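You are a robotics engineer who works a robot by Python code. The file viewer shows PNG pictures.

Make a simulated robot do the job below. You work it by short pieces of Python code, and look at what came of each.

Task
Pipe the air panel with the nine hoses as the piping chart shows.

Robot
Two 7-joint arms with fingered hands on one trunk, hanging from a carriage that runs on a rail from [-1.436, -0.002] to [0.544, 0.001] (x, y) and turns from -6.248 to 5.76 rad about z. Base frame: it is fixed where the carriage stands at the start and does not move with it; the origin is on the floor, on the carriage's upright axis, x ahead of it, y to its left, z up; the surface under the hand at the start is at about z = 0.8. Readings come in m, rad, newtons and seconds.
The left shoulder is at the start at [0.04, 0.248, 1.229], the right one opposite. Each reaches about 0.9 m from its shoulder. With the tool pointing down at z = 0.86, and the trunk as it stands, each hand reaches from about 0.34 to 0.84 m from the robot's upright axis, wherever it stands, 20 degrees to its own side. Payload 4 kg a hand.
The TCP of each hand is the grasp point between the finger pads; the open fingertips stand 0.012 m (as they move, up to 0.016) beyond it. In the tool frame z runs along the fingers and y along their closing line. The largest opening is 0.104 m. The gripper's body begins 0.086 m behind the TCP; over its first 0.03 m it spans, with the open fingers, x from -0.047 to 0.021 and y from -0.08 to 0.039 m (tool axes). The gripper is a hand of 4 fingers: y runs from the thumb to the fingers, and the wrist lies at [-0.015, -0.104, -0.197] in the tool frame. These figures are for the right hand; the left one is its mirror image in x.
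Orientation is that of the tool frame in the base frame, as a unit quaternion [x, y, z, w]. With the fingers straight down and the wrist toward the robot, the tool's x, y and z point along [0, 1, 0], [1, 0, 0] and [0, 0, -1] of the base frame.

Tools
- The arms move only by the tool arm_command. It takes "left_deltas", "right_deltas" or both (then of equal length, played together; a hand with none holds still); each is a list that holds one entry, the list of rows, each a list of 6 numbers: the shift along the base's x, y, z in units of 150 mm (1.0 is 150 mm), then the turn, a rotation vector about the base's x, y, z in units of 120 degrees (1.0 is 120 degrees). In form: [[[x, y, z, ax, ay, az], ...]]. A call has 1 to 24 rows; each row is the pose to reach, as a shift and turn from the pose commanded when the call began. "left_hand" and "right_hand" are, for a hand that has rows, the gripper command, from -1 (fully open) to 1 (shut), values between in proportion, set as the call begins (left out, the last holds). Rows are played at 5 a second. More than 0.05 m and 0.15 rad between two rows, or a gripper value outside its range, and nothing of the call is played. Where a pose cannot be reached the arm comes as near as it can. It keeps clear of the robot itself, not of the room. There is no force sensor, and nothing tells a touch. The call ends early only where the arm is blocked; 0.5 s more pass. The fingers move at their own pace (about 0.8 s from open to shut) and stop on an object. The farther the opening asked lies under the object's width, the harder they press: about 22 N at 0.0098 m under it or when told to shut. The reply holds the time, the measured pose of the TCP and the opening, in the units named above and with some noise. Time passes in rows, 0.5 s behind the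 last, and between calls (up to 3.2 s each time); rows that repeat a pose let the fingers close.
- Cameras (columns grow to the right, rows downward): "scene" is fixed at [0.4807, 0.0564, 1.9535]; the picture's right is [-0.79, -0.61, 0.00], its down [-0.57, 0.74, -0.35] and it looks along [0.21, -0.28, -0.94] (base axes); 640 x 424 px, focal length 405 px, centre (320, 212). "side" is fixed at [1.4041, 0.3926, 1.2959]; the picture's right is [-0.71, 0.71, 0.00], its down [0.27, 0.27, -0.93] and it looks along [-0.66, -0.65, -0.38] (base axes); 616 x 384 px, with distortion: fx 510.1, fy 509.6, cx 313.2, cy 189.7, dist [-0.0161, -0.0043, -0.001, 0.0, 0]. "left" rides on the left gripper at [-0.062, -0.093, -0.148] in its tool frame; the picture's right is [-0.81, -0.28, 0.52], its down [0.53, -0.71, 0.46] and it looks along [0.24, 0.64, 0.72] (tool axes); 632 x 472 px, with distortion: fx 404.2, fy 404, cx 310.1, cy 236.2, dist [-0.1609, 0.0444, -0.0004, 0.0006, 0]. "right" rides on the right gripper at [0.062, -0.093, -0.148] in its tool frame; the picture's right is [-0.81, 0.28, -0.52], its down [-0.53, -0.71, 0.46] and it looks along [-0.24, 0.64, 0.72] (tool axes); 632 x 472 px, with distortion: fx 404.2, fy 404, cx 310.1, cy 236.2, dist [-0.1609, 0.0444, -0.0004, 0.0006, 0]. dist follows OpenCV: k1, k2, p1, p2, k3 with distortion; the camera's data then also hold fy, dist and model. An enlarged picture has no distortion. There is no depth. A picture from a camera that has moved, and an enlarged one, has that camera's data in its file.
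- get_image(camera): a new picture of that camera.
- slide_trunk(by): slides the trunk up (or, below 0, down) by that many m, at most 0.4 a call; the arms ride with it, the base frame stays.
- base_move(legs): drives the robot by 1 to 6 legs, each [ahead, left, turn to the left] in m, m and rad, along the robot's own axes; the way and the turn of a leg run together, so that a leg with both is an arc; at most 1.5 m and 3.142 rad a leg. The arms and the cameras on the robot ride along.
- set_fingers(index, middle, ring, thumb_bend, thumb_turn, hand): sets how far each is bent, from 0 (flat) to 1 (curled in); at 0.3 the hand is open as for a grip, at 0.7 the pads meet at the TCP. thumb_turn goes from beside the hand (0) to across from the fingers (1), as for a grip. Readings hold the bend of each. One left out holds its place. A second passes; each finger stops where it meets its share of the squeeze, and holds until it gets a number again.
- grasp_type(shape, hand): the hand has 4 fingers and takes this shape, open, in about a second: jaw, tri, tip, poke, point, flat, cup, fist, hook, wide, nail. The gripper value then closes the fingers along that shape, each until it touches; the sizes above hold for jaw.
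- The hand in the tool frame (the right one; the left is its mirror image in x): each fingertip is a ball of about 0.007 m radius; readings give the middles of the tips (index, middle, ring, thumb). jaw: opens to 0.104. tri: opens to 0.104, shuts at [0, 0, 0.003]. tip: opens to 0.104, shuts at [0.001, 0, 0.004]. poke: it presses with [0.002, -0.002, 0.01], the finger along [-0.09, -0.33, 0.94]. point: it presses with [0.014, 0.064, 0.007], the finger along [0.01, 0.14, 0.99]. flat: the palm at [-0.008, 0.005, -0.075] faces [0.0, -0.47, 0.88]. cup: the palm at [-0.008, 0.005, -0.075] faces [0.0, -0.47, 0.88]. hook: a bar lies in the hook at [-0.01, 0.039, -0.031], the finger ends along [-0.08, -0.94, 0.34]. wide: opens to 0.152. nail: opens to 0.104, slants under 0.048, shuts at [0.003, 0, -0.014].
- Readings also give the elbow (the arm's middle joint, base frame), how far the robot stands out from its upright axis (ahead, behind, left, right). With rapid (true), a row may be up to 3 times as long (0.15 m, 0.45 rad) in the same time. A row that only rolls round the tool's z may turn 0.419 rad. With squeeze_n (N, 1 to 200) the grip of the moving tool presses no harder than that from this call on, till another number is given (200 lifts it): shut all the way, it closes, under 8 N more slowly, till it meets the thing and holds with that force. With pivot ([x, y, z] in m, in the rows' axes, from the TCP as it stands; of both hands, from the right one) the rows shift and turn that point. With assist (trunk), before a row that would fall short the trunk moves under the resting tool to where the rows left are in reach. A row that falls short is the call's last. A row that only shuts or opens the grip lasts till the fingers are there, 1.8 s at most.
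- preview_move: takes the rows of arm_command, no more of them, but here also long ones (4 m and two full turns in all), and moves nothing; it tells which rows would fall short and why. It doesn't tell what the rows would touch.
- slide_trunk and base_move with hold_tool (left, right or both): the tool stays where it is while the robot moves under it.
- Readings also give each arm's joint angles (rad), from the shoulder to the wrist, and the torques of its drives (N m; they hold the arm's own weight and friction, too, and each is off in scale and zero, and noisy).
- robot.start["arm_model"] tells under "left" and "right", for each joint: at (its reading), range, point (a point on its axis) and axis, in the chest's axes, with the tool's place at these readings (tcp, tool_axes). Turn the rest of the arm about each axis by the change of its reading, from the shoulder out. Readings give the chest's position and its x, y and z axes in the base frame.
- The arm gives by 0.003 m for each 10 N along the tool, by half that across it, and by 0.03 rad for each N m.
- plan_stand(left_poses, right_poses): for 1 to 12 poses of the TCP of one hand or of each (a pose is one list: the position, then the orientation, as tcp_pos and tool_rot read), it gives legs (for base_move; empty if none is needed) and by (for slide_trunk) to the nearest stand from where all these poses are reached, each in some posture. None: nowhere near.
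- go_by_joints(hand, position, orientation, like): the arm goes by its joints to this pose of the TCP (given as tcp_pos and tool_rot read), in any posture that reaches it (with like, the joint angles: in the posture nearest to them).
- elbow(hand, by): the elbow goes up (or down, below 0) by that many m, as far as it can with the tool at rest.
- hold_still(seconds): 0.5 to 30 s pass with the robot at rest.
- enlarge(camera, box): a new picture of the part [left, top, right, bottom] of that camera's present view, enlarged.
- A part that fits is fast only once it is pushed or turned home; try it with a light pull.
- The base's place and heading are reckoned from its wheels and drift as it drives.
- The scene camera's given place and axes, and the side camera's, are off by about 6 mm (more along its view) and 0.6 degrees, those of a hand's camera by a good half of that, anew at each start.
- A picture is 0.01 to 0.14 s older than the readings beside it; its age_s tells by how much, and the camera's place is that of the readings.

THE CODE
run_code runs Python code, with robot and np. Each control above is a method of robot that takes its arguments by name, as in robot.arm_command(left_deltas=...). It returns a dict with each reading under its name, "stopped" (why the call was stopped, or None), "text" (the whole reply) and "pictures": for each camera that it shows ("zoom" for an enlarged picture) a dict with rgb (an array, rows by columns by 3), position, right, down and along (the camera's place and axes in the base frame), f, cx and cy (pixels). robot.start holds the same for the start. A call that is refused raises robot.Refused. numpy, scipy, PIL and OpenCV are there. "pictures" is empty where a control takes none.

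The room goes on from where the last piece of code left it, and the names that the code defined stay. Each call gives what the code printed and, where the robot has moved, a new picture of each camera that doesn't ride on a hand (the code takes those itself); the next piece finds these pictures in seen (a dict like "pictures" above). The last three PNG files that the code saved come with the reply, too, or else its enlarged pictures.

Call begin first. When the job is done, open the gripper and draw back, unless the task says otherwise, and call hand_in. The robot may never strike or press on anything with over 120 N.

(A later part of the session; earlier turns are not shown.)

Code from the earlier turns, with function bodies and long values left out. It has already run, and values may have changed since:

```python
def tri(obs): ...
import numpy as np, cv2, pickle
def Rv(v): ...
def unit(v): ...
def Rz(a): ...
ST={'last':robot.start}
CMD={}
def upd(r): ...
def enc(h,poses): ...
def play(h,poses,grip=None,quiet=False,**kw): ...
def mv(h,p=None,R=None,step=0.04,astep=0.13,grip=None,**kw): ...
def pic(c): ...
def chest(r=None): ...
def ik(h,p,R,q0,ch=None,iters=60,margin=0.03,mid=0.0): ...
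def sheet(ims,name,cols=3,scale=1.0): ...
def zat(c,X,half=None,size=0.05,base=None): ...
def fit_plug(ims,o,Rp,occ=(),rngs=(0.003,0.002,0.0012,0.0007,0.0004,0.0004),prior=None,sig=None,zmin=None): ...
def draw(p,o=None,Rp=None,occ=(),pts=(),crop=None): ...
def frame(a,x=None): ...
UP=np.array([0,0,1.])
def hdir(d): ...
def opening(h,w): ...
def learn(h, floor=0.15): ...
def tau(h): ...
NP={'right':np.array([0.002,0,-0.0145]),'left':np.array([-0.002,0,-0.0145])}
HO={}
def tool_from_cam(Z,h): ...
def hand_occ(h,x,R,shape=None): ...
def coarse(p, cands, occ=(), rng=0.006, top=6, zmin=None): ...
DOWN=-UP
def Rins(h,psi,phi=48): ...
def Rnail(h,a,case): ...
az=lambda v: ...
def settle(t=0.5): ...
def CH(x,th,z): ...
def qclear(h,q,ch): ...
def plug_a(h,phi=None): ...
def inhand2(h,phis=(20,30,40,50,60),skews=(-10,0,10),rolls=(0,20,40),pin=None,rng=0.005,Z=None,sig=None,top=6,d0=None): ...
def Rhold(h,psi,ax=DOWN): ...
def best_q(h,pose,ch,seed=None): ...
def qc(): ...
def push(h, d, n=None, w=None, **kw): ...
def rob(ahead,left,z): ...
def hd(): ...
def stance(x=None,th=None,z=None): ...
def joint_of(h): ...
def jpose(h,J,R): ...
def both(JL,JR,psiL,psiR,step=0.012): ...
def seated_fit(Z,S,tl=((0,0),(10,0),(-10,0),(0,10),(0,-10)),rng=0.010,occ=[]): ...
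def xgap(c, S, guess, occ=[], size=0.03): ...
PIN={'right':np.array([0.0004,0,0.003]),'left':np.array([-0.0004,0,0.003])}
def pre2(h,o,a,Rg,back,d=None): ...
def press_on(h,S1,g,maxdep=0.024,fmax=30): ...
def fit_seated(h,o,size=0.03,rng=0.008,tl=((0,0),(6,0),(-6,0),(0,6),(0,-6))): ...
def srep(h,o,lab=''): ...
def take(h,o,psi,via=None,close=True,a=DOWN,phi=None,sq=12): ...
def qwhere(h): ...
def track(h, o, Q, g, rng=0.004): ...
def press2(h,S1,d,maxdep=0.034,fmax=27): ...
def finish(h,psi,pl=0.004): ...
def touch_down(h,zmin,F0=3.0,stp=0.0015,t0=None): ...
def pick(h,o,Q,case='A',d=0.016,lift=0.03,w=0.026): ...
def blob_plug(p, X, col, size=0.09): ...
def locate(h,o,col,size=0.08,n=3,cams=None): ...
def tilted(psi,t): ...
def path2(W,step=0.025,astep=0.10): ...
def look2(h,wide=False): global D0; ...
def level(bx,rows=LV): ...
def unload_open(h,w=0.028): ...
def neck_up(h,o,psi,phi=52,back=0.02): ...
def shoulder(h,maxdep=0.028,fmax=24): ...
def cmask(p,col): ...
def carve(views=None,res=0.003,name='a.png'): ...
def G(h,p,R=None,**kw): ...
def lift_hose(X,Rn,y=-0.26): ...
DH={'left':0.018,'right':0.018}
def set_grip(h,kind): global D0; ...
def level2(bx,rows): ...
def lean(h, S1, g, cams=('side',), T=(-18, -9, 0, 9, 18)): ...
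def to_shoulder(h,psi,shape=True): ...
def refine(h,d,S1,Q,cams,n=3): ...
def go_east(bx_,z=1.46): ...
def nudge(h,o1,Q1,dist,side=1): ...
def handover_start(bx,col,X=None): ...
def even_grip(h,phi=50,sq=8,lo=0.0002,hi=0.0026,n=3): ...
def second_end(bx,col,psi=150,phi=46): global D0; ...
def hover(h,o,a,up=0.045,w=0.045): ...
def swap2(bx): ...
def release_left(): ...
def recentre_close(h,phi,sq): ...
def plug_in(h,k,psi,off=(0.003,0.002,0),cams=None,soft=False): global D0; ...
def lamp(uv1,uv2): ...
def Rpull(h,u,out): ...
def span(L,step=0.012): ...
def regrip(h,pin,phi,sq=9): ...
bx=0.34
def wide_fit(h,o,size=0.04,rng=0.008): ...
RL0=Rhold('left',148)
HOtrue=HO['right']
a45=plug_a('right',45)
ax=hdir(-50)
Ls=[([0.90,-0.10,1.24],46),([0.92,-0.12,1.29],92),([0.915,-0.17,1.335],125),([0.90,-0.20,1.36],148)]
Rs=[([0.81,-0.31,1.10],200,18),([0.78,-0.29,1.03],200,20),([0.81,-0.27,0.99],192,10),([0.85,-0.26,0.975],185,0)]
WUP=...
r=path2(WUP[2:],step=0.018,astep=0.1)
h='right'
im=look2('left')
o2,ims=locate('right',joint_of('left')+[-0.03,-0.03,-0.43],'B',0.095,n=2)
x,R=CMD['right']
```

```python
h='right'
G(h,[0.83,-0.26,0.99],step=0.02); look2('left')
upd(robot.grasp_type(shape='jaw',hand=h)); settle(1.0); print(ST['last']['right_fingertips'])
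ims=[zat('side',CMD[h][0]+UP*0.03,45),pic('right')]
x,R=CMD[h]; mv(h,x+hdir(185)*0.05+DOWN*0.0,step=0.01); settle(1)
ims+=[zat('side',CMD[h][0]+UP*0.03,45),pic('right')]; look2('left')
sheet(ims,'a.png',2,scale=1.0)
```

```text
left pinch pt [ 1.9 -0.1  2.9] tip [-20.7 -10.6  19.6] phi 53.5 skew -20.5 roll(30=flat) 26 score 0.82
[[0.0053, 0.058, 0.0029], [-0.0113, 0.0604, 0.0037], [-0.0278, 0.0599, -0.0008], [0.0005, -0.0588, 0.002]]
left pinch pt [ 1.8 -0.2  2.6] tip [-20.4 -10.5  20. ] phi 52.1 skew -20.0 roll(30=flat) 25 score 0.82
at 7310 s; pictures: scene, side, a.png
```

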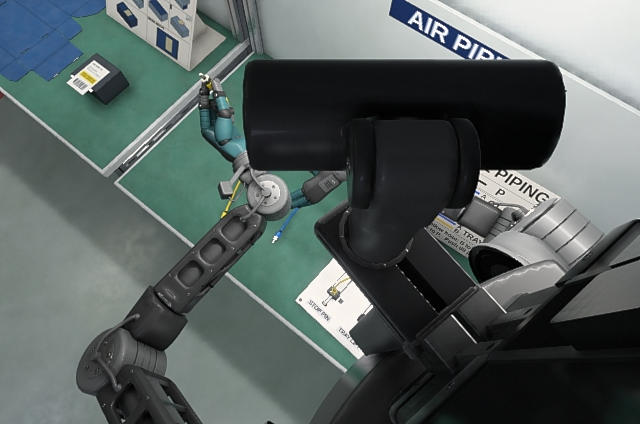

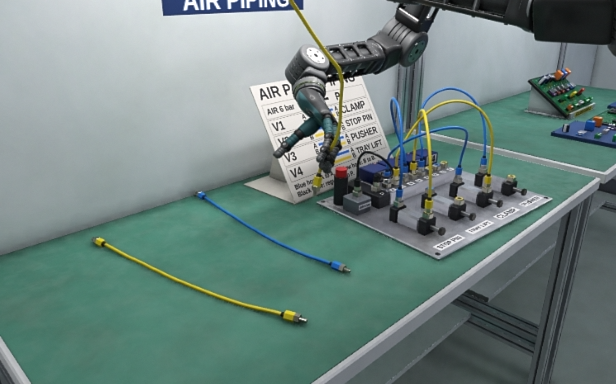

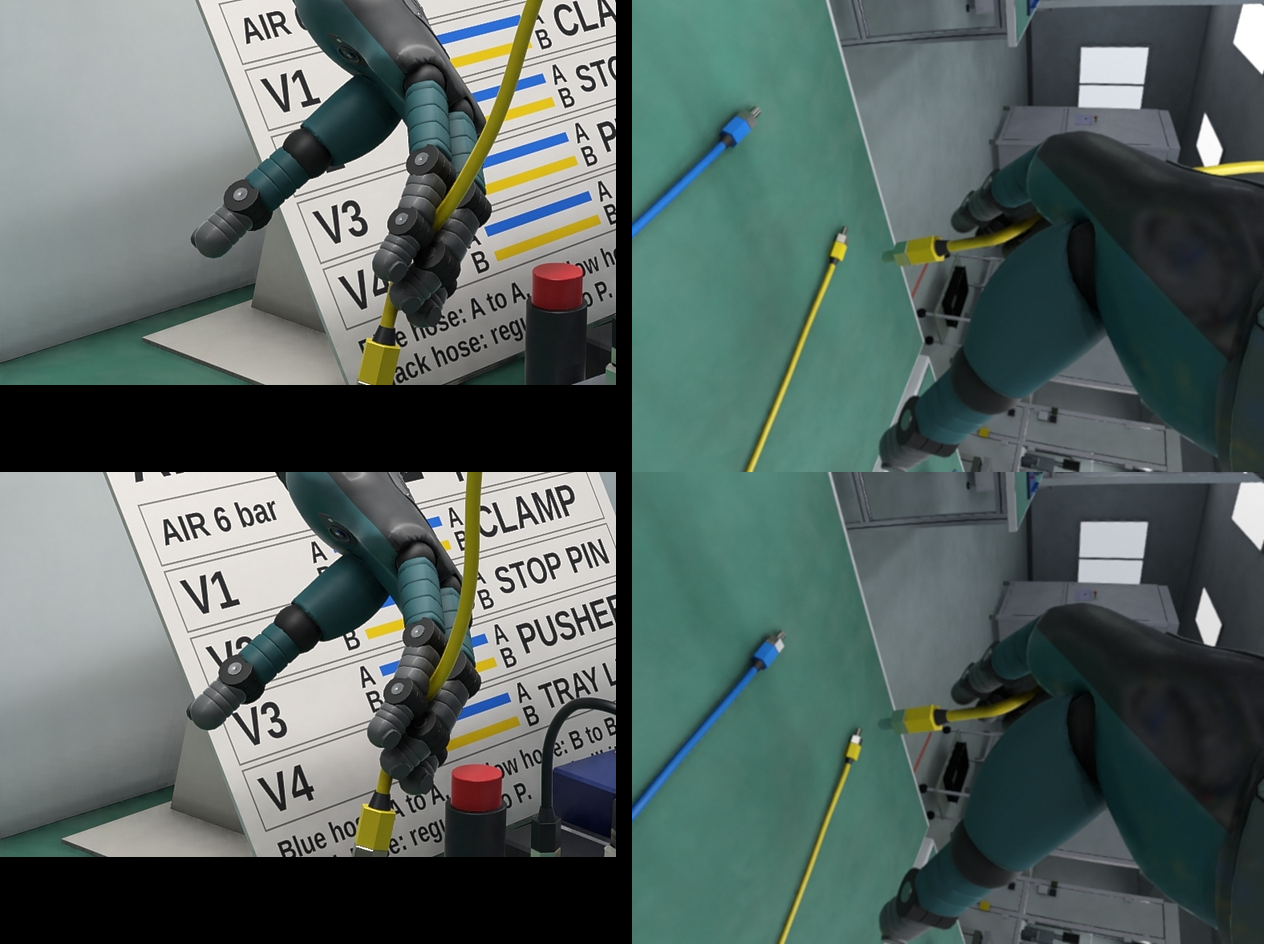

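```python
h='right'
G(h,[0.84,-0.26,0.985],step=0.015)
r=upd(robot.set_fingers(hand=h,ring=0.0,middle=0.5,index=0.5,thumb_bend=0.1)); print(r['right_fingertips']); settle(0.5)
ims=[zat('side',CMD[h][0]+UP*0.03,45),pic('right')]
x,R=CMD[h]; mv(h,x+hdir(200)*0.06+UP*0.045,step=0.008); settle(1)
ims+=[zat('side',CMD[h][0]+UP*0.0,45),pic('right')]; look2('left')
sheet(ims,'a.png',2,scale=1.0)
```

```text
[[0.0069, 0.0388, 0.0059], [-0.0115, 0.0363, 0.0041], [-0.0325, 0.0889, -0.0146], [-0.0009, -0.0721, -0.004]]
left pinch pt [ 3.3 -1.   1.3] tip [-12.2 -17.1  21.4] phi 37.8 skew -32.3 roll(30=flat) 4 score 0.76
at 7319 s; pictures: scene, side, a.png
```

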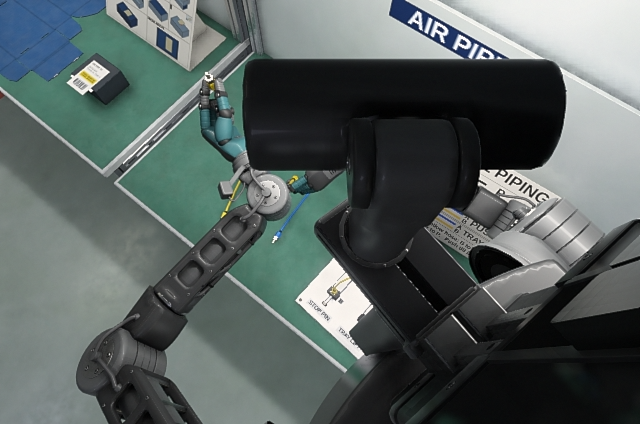

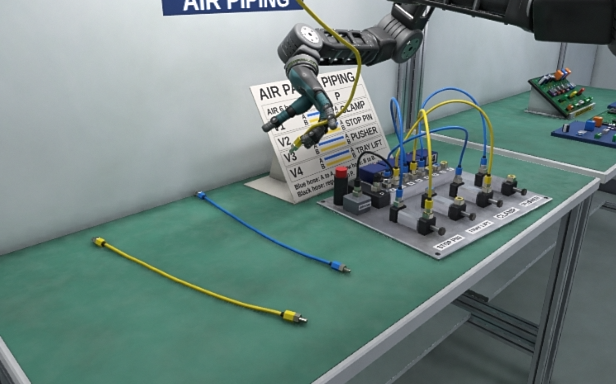

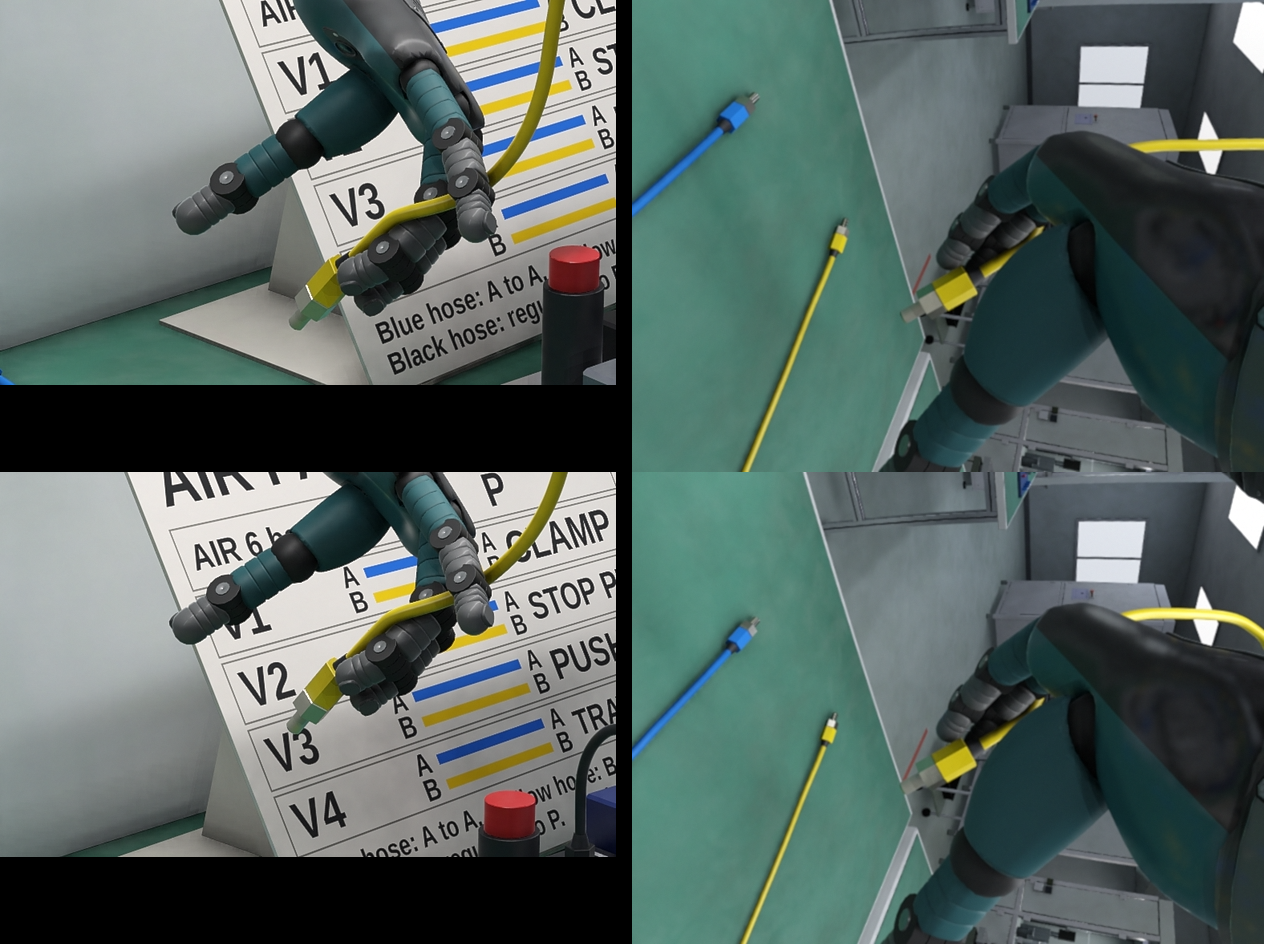

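```python
h='right'
G(h,[0.85,-0.25,0.975],step=0.015); look2('left')
G(h,[0.855,-0.26,0.975],Rins(h,185,5),step=0.015,astep=0.1)
r=upd(robot.set_fingers(hand=h,ring=0.1,middle=0.3,index=0.3)); settle(0.5); print(r['right_joint angles'])
ims=[zat('side',CMD[h][0]+UP*0.03,45),pic('right')]; look2('left')
x,R=CMD[h]; mv(h,x+hdir(200)*0.01+UP*0.04,step=0.008); settle(1)
ims+=[zat('side',CMD[h][0]+UP*0.0,45),pic('right')]; look2('left')
sheet(ims,'a.png',2,scale=1.0)
```

```text
left pinch pt [ 3.8 -1.2  1.2] tip [-10.3 -19.1  20.7] phi 35.8 skew -36.7 roll(30=flat) 1 score 0.83
[0.66, 0.253, -0.546, 1.011, 1.166, -1.485, -1.681]
left pinch pt [ 3.8 -0.8  1.9] tip [ -9.6 -20.   20.8] phi 35.4 skew -39.7 roll(30=flat) 57 score 0.89
left pinch pt [6.8 0.5 3.4] tip [ -2.7 -21.9  21. ] phi 28.3 skew -48.3 roll(30=flat) 47 score 0.81
at 7329 s; pictures: scene, side, a.png
```

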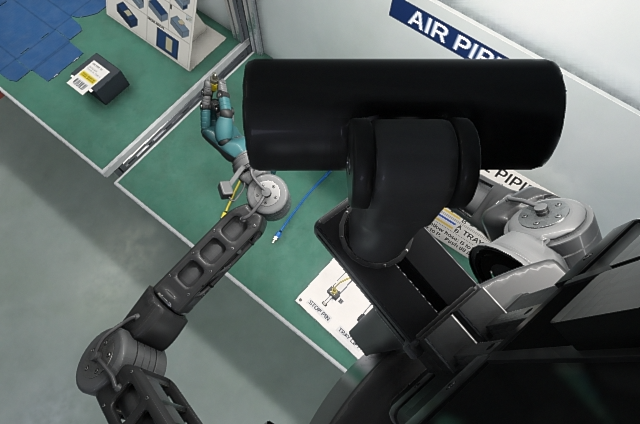

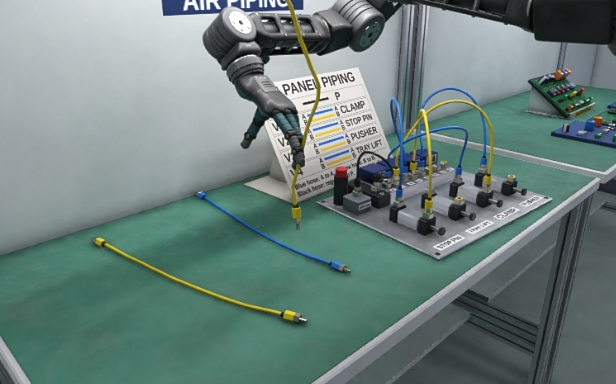

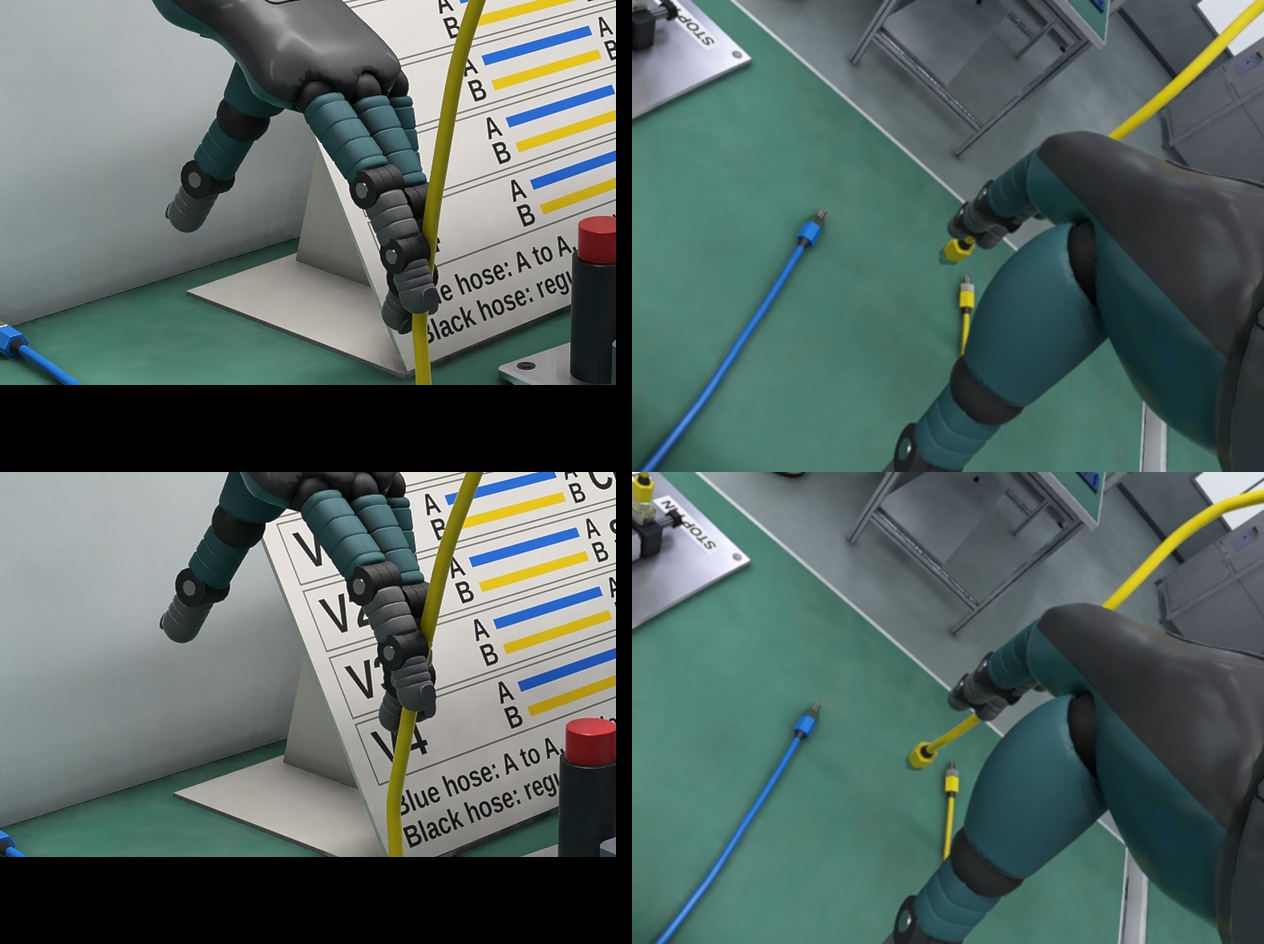

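```python
HOl=HO['left']; a52=plug_a('left',52); HO['left']=(np.array([0,-0.001,0.003])+a52*0.018,frame(a52,np.array([0,1.,0]))@Rz(30))
Lw=[([0.90,-0.27,1.25],-50,135),([0.90,-0.17,1.08],-40,105),([0.885,-0.10,0.95],-30,80),([0.875,-0.09,0.87],-25,70)]
q=np.array(ST['last']['left_joint angles']); PL=[jpose('left',J_,Rv(hdir(az_)*np.radians(t))@RL0) for J_,az_,t in Lw]
for p_ in PL:
    q,e_=ik('left',*p_,q); print(np.round(q,2),round(e_,4),round(qclear('left',q,chest()),3))
PR=[(np.array([0.78,-0.37,1.08]),Rins('right',185,30))]+[(np.array([0.72,-0.36,1.15]),Rins('right',182,48))]*3
print(robot.preview_move(left_deltas=[enc('left',PL)],right_deltas=[enc('right',PR)])['text'][:300])
```

```text
[ 0.83  0.07 -1.4   1.46 -0.76 -1.2  -1.87] 0.0 0.315
[ 0.56  0.14 -1.28  1.44 -0.61 -1.25 -1.55] 0.0 0.233
[ 0.4   0.22 -1.14  1.39 -0.37 -1.08 -1.34] 0.0001 0.173
[ 0.37  0.17 -1.1   1.19 -0.29 -0.88 -1.23] 0.0002 0.111
every row is in reach
left fingertips at the last pose, as now bent (base frame): [[0.877, -0.073, 0.869], [0.835, -0.091, 0.883], [0.832, -0.105, 0.895], [0.878, -0.086, 0.861]]
right fingertips at the last pose, as now bent (base frame): [[0.718, -0.304, 1.143], [0.729, -0.3, 1.155], [0.728, -0.27
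at 7330 s; pictures: scene, side
```

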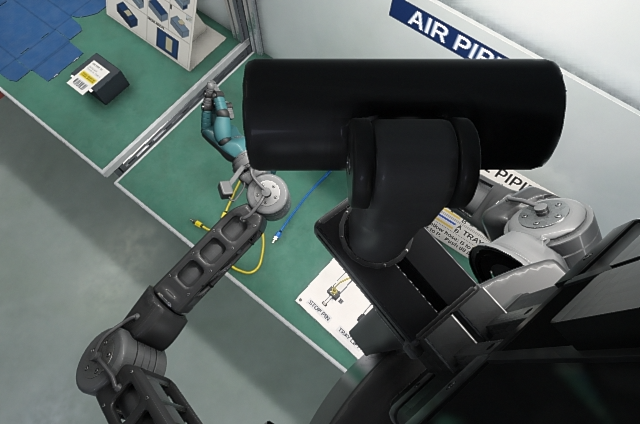

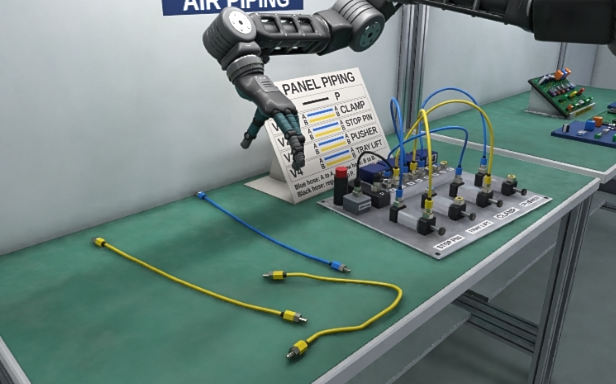

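```python
play('left',[CMD['left']]*3,grip=opening('left',0.05))
r=path2([(PL[0],PR[0]),(jpose('left',[0.86,-0.12,1.2],Rv(hdir(-50)*np.radians(70))@RL0),PR[1]),((np.array([0.82,-0.03,1.06]),Rins('left',150,55)),PR[1])],step=0.03,astep=0.14); print(r['left_joint angles'],r['right_joint angles'])
upd(robot.grasp_type(shape='nail',hand='left')); upd(robot.grasp_type(shape='tip',hand='right')); play('right',[CMD['right']]*2,grip=opening('right',0.05))
r=G('right',rob(0.46,-0.20,1.25),Rins('right',hd()+196,48),step=0.03); print(r['right_elbow'])
Z1=zat('side',[0.87,-0.21,0.807],40); Z2=zat('side',[1.0,-0.03,0.807],45); Z3=zat('scene',[0.9,-0.1,0.807],60)
sheet([Z1,Z2,Z3,pic('left')],'a.png',2)
```

```text
[0.325, 0.923, -0.948, 2.028, 1.014, -0.358, -1.428] [-0.199, 0.648, 0.175, 2.136, 1.459, -1.227, -1.927]
[0.3181, -0.4646, 1.204]
at 7341 s; pictures: scene, side, a.png
```

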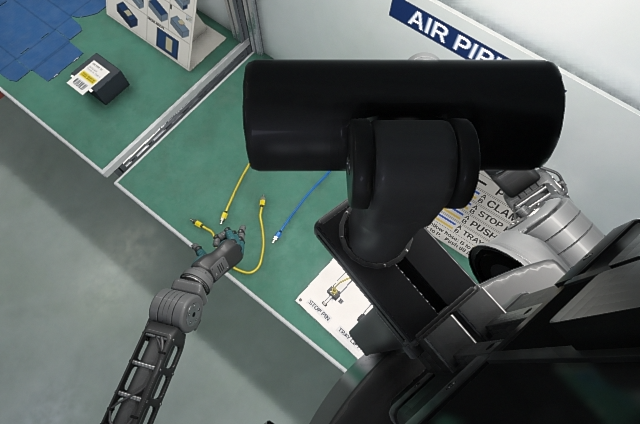

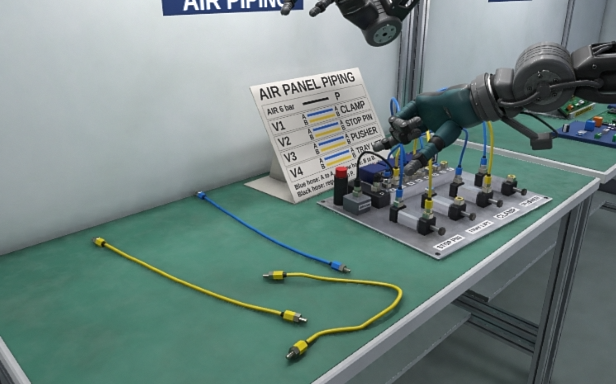

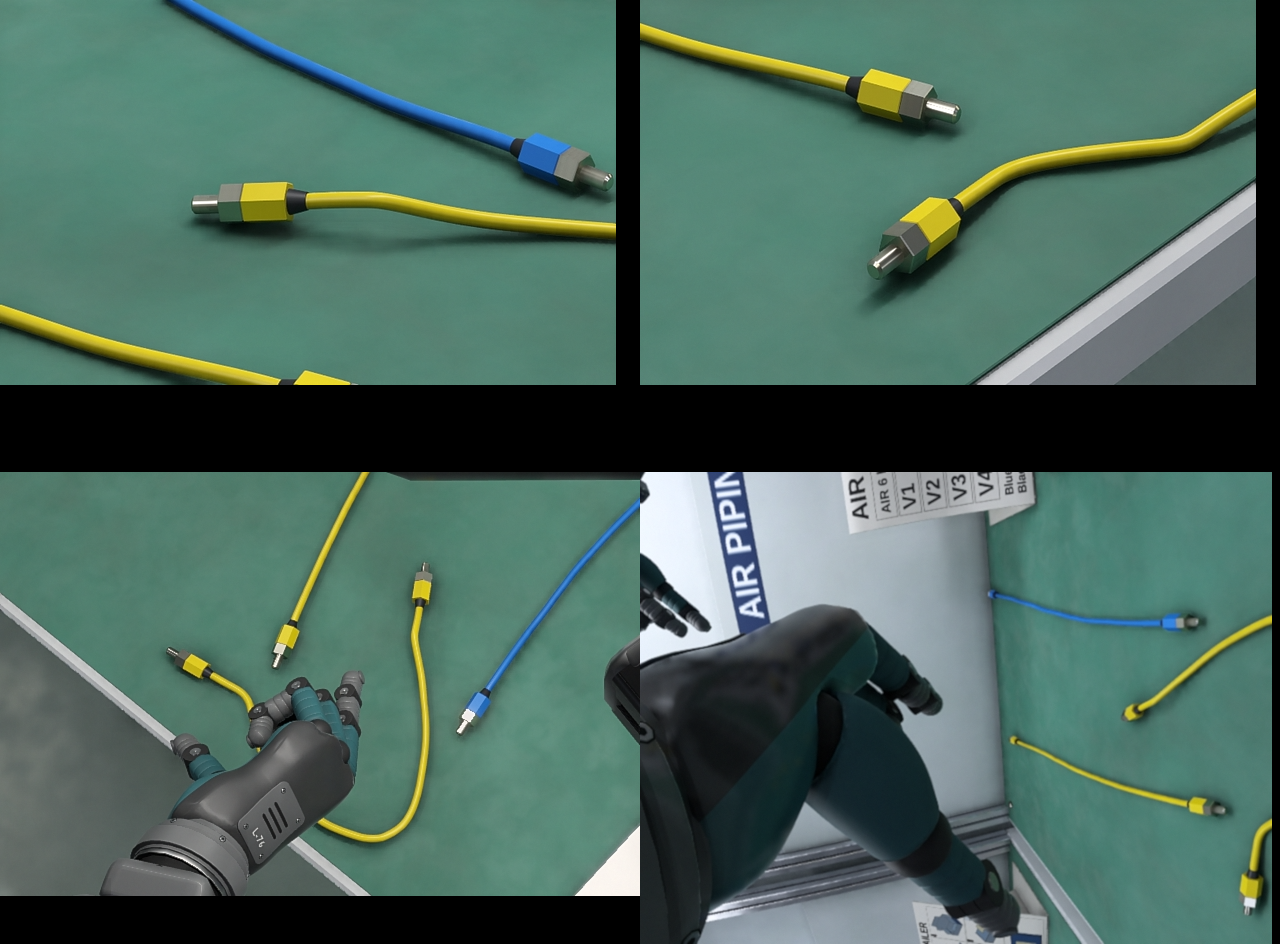

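```python
nA,e=tri([(Z2,958-640,207),(Z3,211,677-472)]); tA,e2=tri([(Z2,876-640,271),(Z3,170,652-472)]); aA=unit(tA-nA); print(nA,tA,e,e2,aA,az(aA))
jA=tA-aA*0.022; aA=unit(aA*[1,1,0])
def Rlean(h,a,lean): a=unit(np.array(a)*[1,1,0]); return Rv(np.cross(UP,-a)*np.radians(lean))@Rnail(h,a,'A')
Rn=Rlean('left',aA,25); g=np.r_[(jA-aA*0.014)[:2],0.806]-Rn@NP['left']
for x_,th,z_ in ((0.343,-14,1.38),(0.42,-14,1.38),(0.42,-22,1.40)): print(x_,th,best_q('left',(g,Rn),CH(x_,th,z_),[0.4,0.4,-0.9,1.5,0.3,-0.6,0]))
stance(0.42,None,1.39); print(qwhere('right'))
r=G('left',g+UP*0.13,Rn,step=0.03,astep=0.14,grip=opening('left',0.045)); r=G('left',g+UP*0.045,step=0.02); learn('left'); settle(0.6); learn('left'); print(r['left_joint angles'],qc())
def table_fit(h,o,a,tilts=(0,-0.15,0.15),rng=0.012):
    Zl=zat(h,o-a*0.01,size=0.04); x,R=tool_from_cam(Zl,h); occ=hand_occ(h,x,R)
    C=[(np.r_[o[:2],0.8075],frame(unit(Rz(yw)@np.r_[a[:2],t_]),UP)@Rz(rl)) for t_ in tilts for rl in (0,15,30,45) for yw in (-8,0,8)]; F=[]
    for s_,o_,Q_ in coarse(Zl,C,occ,rng,6):
        d=o_-Zl['position']; o_=Zl['position']+d*(0.8075-Zl['position'][2])/d[2]
        F.append(fit_plug([Zl],o_,Q_,occ,rngs=(0.002,0.0015,0.001,0.0007,0.0004,0.0004),sig=[0.006,0.006,0.001]+[0.25]*3))
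    F.sort(key=lambda r:-r[2]); o1,Q1,s=F[0]; up=max(Q1@hdir(60*k)@UP for k in range(6))
    print('plug',o1,np.round(Q1[:,2],2),'score',round(s,2),'corner from top (30=flat up)',round(np.degrees(np.arccos(min(up/np.hypot(*Q1[:2,2]),1))))); return o1,Q1,s,draw(Zl,o1,Q1,occ)
o1,Q1,s,im=table_fit('left',jA,aA)
sheet([im,pic('left')],'a.png',2)
```

```text
[ 0.9772 -0.0483  0.8047] [ 1.0197 -0.0434  0.8055] [0.0004, 0.0004] [0.0005, 0.0005] [0.9934 0.1136 0.0173] 6.5
0.343 -14 ([0.86, 0.33, -1.5, 0.83, 1.43, -0.26, -1.01], np.float64(0.0001), 0.74, 0.077)
0.42 -14 ([0.63, 0.47, -1.27, 1.22, 0.69, -0.39, -0.47], np.float64(0.0), 0.87, 0.077)
0.42 -22 ([0.5, 0.59, -1.15, 1.28, 0.54, -0.36, -0.34], np.float64(0.0), 0.99, 0.077)
stance [0.4177, 0.0003, -0.248] 1.3895 [0.229, 0.085]
[(0.085, [0.392, -0.465, 1.145], 0.06, 2), (0.143, [0.489, -0.449, 1.206], 0.055, 3), (0.168, [0.587, -0.432, 1.268], 0.055, 4)]
[0.372, 0.377, -0.777, 1.351, 0.646, -0.642, -0.829] [0.121, 0.085]
plug [ 1.0103 -0.0401  0.8078] [0.99 0.14 0.06] score 0.79 corner from top (30=flat up) 11
at 7349 s; pictures: scene, side, a.png
```

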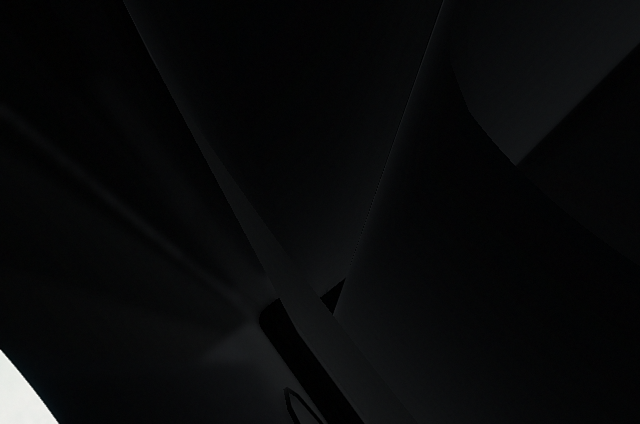

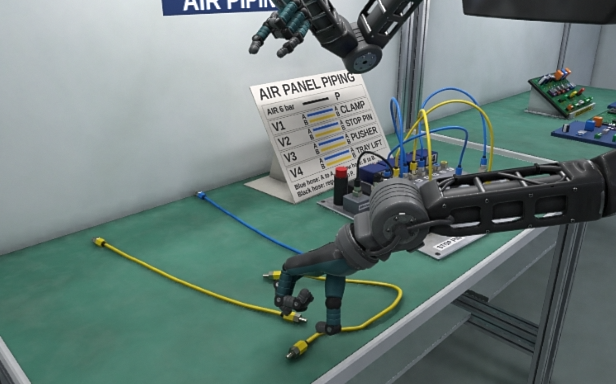

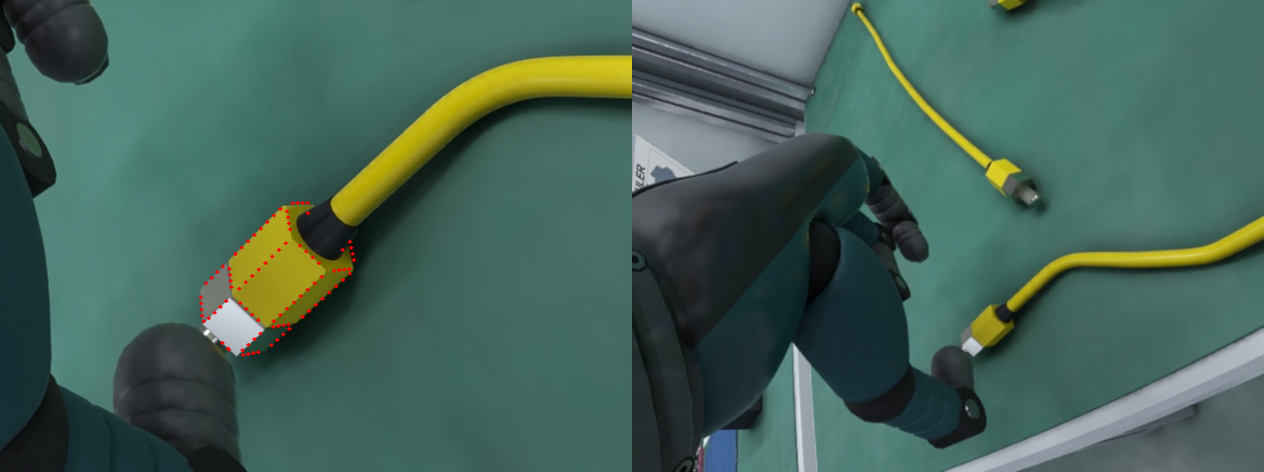

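```python
def pick_lean(h,o,Q,lean=25,d=0.017,lift=0.03,w=0.026,rise=0.0):
    a=Q[:,2]; Rn=Rlean(h,a,lean); c=o-a*d; c[2]=0.806; g=c-Rn@NP[h]
    mv(h,g+UP*0.03,Rn,step=0.012,astep=0.08,grip=opening(h,w)); learn(h); mv(h,g+UP*0.010,step=0.008); settle(0.5); learn(h); t0=tau(h)
    push(h,DOWN*0.005,n=2); F=touch_down(h,g[2]-0.0016,F0=4,t0=t0); z=CMD[h][0][2]-g[2]
    if rise: push(h,UP*rise,n=2)
    push(h,[0,0,0],n=5,squeeze_n=6,**{h+'_hand':1.0}); settle(); o1=ST['last'][h+'_opening']
    push(h,UP*0.014,n=4); push(h,[0,0,0],n=2,squeeze_n=200,**{h+'_hand':1.0}); mv(h,CMD[h][0]+UP*(lift-0.014),step=0.008); settle()
    print('pick F',np.round(F,1),'dz',round(z*1000,1),'opening',o1,ST['last'][h+'_opening'],ST['last'][h+'_fingertips'])
    HO[h]=(NP[h]+[0,0,0.001]+Rn.T@a*d,Rn.T@Q); PIN[h]=NP[h]+[0,0,0.001]; DH[h]=d
pick_lean('left',o1,Q1,rise=0.001)
im=look2('left')
sheet([im,zat('side',joint_of('left'),36),zat('left',joint_of('left'),size=0.04)],'a.png',3,scale=0.85)
```

```text
pick F [-2.8  2.8  4.9] dz 2.3 opening 0.0101 0.0083 [[-0.0049, 0.0098, -0.0139], [0.0086, -0.0017, -0.059], [0.0248, -0.0042, -0.0648], [-0.0029, -0.014, -0.0148]]
left pinch pt [-1.1  0.6 -7.7] tip [27.   1.7 -0.9] phi -76.5 skew 2.1 roll(30=flat) 32 score 0.89
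at 7358 s; pictures: scene, side, a.png
```

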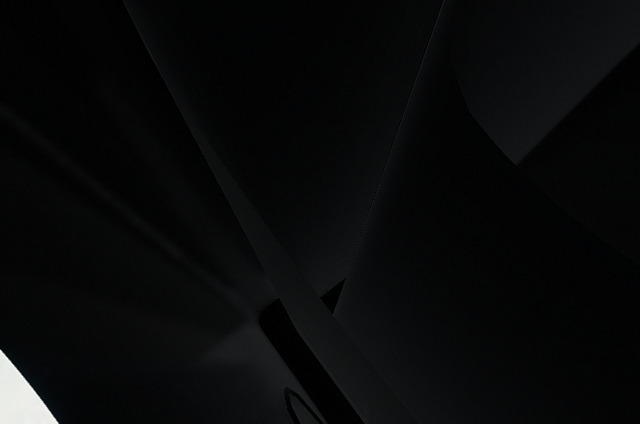

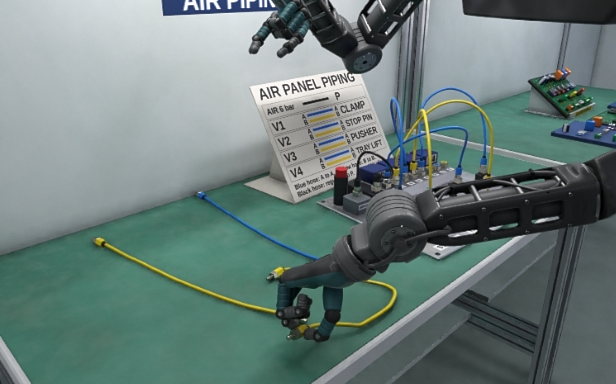

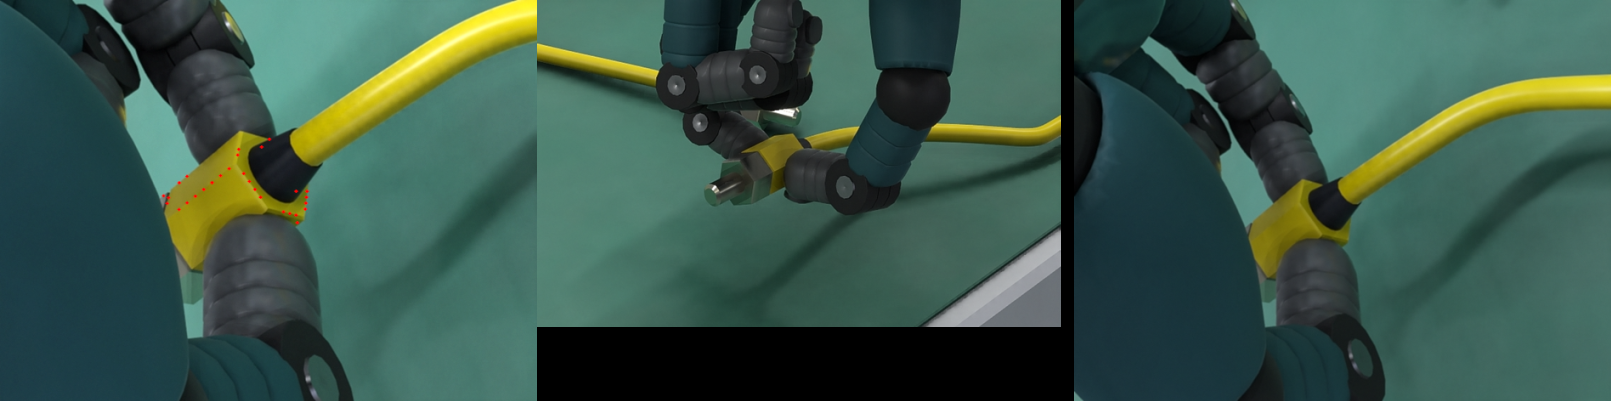

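```python
a65=plug_a('left',-66); HO['left']=(NP['left']+[0,0,0.001]+a65*0.017,frame(a65,np.array([0,1.,0]))@Rz(30))
def Rtop(az_,lean,tilt): return Rv(-hdir(az_)*np.radians(tilt))@Rlean('left',hdir(az_),lean)
q=ST['last']['left_joint angles']
for az_,ln,tl in ((30,35,0),(30,45,0),(45,40,10),(45,40,25),(20,50,0),(60,40,20)):
    print(az_,ln,tl,best_q('left',jpose('left',[0.90,-0.27,1.375],Rtop(az_,ln,tl)),CH(0.34,-14,1.45),[1.2,0.4,-1.3,1.6,0.5,-0.8,0.5]))
```

```text
30 35 0 ([1.6, 0.01, -1.36, 1.32, 0.76, -1.41, 0.28], np.float64(0.0), 0.41, 0.366)
30 45 0 ([1.6, -0.02, -1.4, 1.35, 0.63, -1.46, 0.26], np.float64(0.0), 0.38, 0.356)
45 40 10 ([1.51, -0.07, -1.34, 1.35, 0.42, -1.61, 0.53], np.float64(0.0), 0.34, 0.35)
45 40 25 ([1.39, 0.0, -1.33, 1.52, 0.12, -1.57, 0.68], np.float64(0.0), 0.4, 0.357)
20 50 0 ([1.6, 0.05, -1.44, 1.45, 0.61, -1.34, 0.16], np.float64(0.0), 0.45, 0.367)
60 40 20 ([1.44, -0.17, -1.33, 1.28, 0.15, -1.78, 0.71], np.float64(0.0001), 0.23, 0.314)
at 7358 s; pictures: none, as the robot has not moved
```

```python
stance(None,None,1.45)
G('right',[0.73,-0.37,1.18],Rins('right',182,48),step=0.03)
for J_,az_,ln,st_ in (([0.94,-0.10,1.0],10,30,0.015),([0.92,-0.18,1.15],20,42,0.015),([0.93,-0.24,1.28],28,52,0.01),([0.95,-0.26,1.39],30,55,0.008)):
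    r=G('left',*jpose('left',J_,Rtop(az_,ln,0)),step=st_,astep=0.06)
print(r['left_joint angles'],r['left_fingertips'])
bx=0.37; stance(bx); G('right',[0.70,-0.35,1.12],Rins('right',182,48),step=0.03); settle(8)
o2,ims=locate('right',joint_of('left')+[-0.045,-0.03,-0.45],'B',0.09,n=2); print(o2,joint_of('left'))
sheet(ims+[zat('left',joint_of('left'),size=0.04),pic('right'),zat('side',[0.87,-0.3,1.08],80)],'a.png',3,scale=0.8)
```

```text
stance [0.4177, 0.0003, -0.248] 1.4505 [0.17, 0.126]
[1.524, -0.045, -1.342, 1.477, 0.405, -1.642, 0.192] [[-0.0037, 0.0099, -0.0141], [0.0086, -0.0017, -0.059], [0.0248, -0.0042, -0.0648], [-0.0018, -0.0137, -0.015]]
stance [0.3678, 0.0007, -0.247] 1.4505 [0.358, 0.12]
  [ 0.8572 -0.2766  0.9626] [0.0007, 0.0007]
  [ 0.8573 -0.2766  0.9626] [0.0007, 0.0007]
[ 0.8572 -0.2766  0.9446] [ 0.9025 -0.2587  1.3886]
at 7385 s; pictures: scene, side, a.png
```

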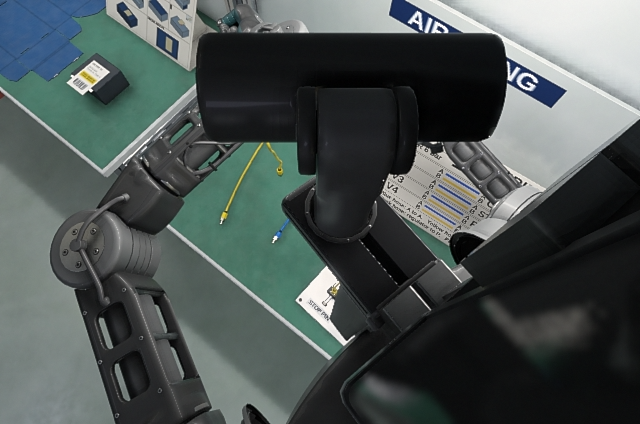

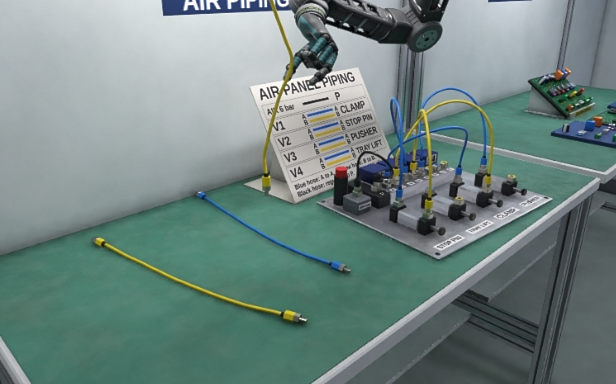

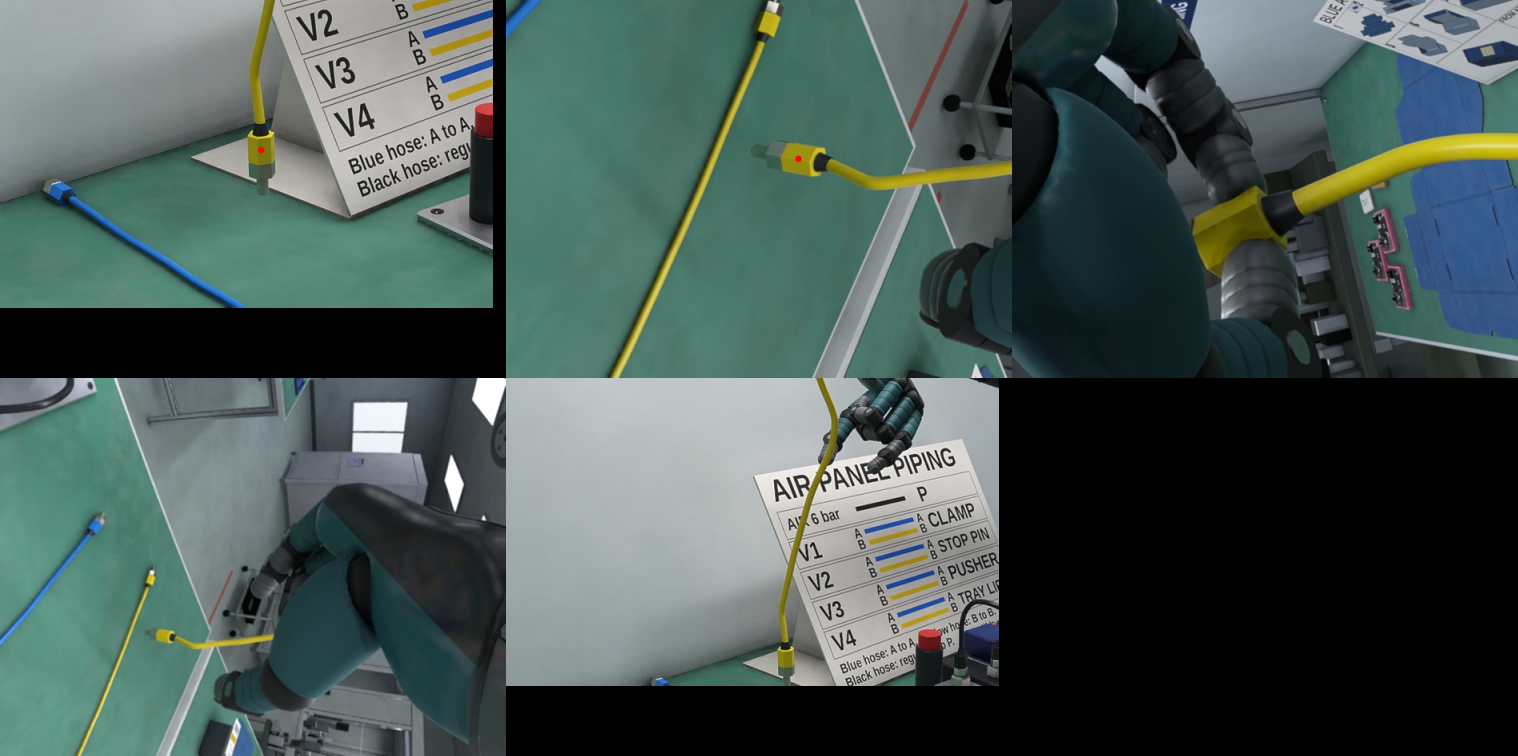

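```python
set_grip('right','tip')
ok,im2=take('right',o2,190,via=[-0.03,-0.02,0.06],phi=52,sq=200)
print(ok,ST['last']['right_fingertips'],ST['last']['left_fingertips'])
sheet(im2[-2:]+[zat('side',[0.86,-0.28,1.0],50)],'a.png',3,scale=0.8)
```

```text
[-0.059, 0.398, -0.115, 1.724, 1.354, -1.121, -2.374] [0.358, 0.128]
air [ 0.8597 -0.281   0.9475] moved [ 2.5 -4.4  3. ] [-0.04 -0.03 -1.  ] score 0.84 corner az 36
spread [0.1 0.1 0.1]
psi 216 o [ 0.8598 -0.2809  0.9476] [-0.04 -0.03 -1.  ]
right pinch pt [-14.2   0.8  17.4] tip [ 8.2  1.2 37.4] phi 48.3 skew 0.7 roll(30=flat) 53 score 0.95
right pinch pt [-0.  -0.3  9.1] tip [24.  -1.1 27.1] phi 53.2 skew -1.4 roll(30=flat) 22 score 0.77
right pinch pt [-3.2 -0.6  7.4] tip [20.1 -1.4 26.2] phi 51.0 skew -1.4 roll(30=flat) 19 score 0.77
right pinch pt [-3.3 -0.7  7.5] tip [20.1 -1.3 26.3] phi 51.3 skew -1.1 roll(30=flat) 19 score 0.78
right pinch pt [-3.5 -0.7  7.5] tip [20.  -1.3 26.1] phi 51.6 skew -1.2 roll(30=flat) 20 score 0.8
False [[0.0006, 0.0177, 0.0041], [-0.0087, -0.0044, -0.047], [-0.0252, -0.0064, -0.0559], [0.0004, -0.0194, 0.0031]] [[-0.0048, 0.0095, -0.014], [0.0086, -0.0017, -0.059], [0.0248, -0.0042, -0.0648], [-0.0035, -0.0134, -0.015]]
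at 7404 s; pictures: scene, side, a.png
```

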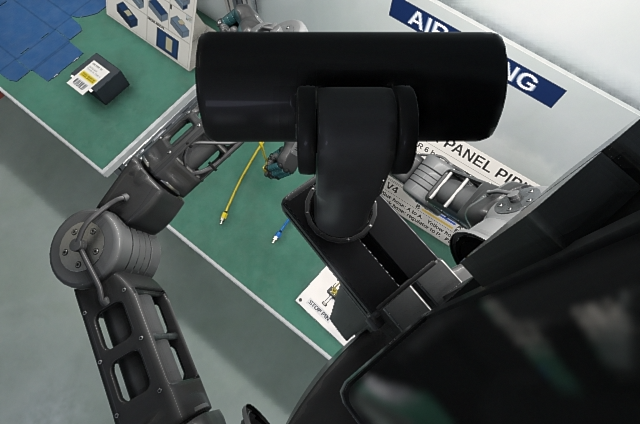

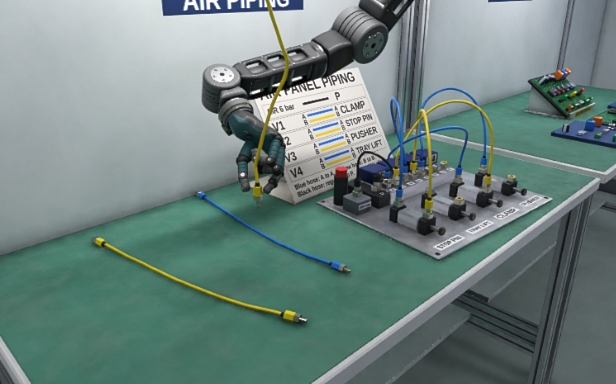

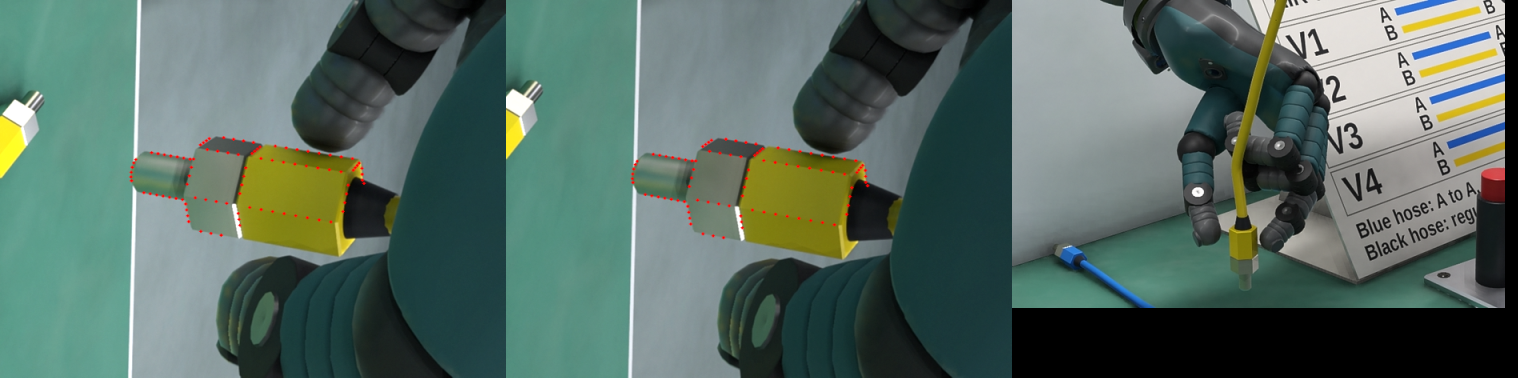

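```python
h='right'; x,R=CMD[h]; mv(h,x+hdir(216)*0.018,step=0.005); settle(3)
inhand2(h,phis=(52,),skews=(0,),rolls=(0,15,30,45),pin=PIN[h]+[-0.004,0,0.006],rng=0.01,top=4)
ok,ims=recentre_close(h,61,200); print(ok,az(-CMD[h][1][:,2]),ST['last']['right_fingertips'])
sheet(ims+[zat('side',[0.86,-0.28,1.0],50)],'a.png',3,scale=0.8)
```

```text
right pinch pt [-2.6 -1.   6.3] tip [21.  -1.6 24.9] phi 51.8 skew -1.1 roll(30=flat) 20 score 0.81
right pinch pt [ 3.1  0.5 -0.9] tip [29.2  0.8 14. ] phi 60.3 skew 0.7 roll(30=flat) 30 score 0.83
right pinch pt [ 0.6 -0.2  3.3] tip [26.7  0.2 18.1] phi 60.4 skew 0.7 roll(30=flat) 30 score 0.84
opening 0.011 [[0.0006, 0.0105, 0.0035], [-0.0081, -0.0035, -0.0581], [-0.0251, -0.0042, -0.0649], [0.0, -0.0123, 0.0014]]
right pinch pt [-0.6 -4.3  1.6] tip [25.4 -6.2 16.5] phi 60.2 skew -3.7 roll(30=flat) 27 score 0.86
True -155.2 [[0.0003, 0.0112, 0.0027], [-0.0082, -0.0022, -0.0596], [-0.0251, -0.0042, -0.0649], [0.0, -0.0123, 0.0014]]
at 7417 s; pictures: scene, side, a.png
```

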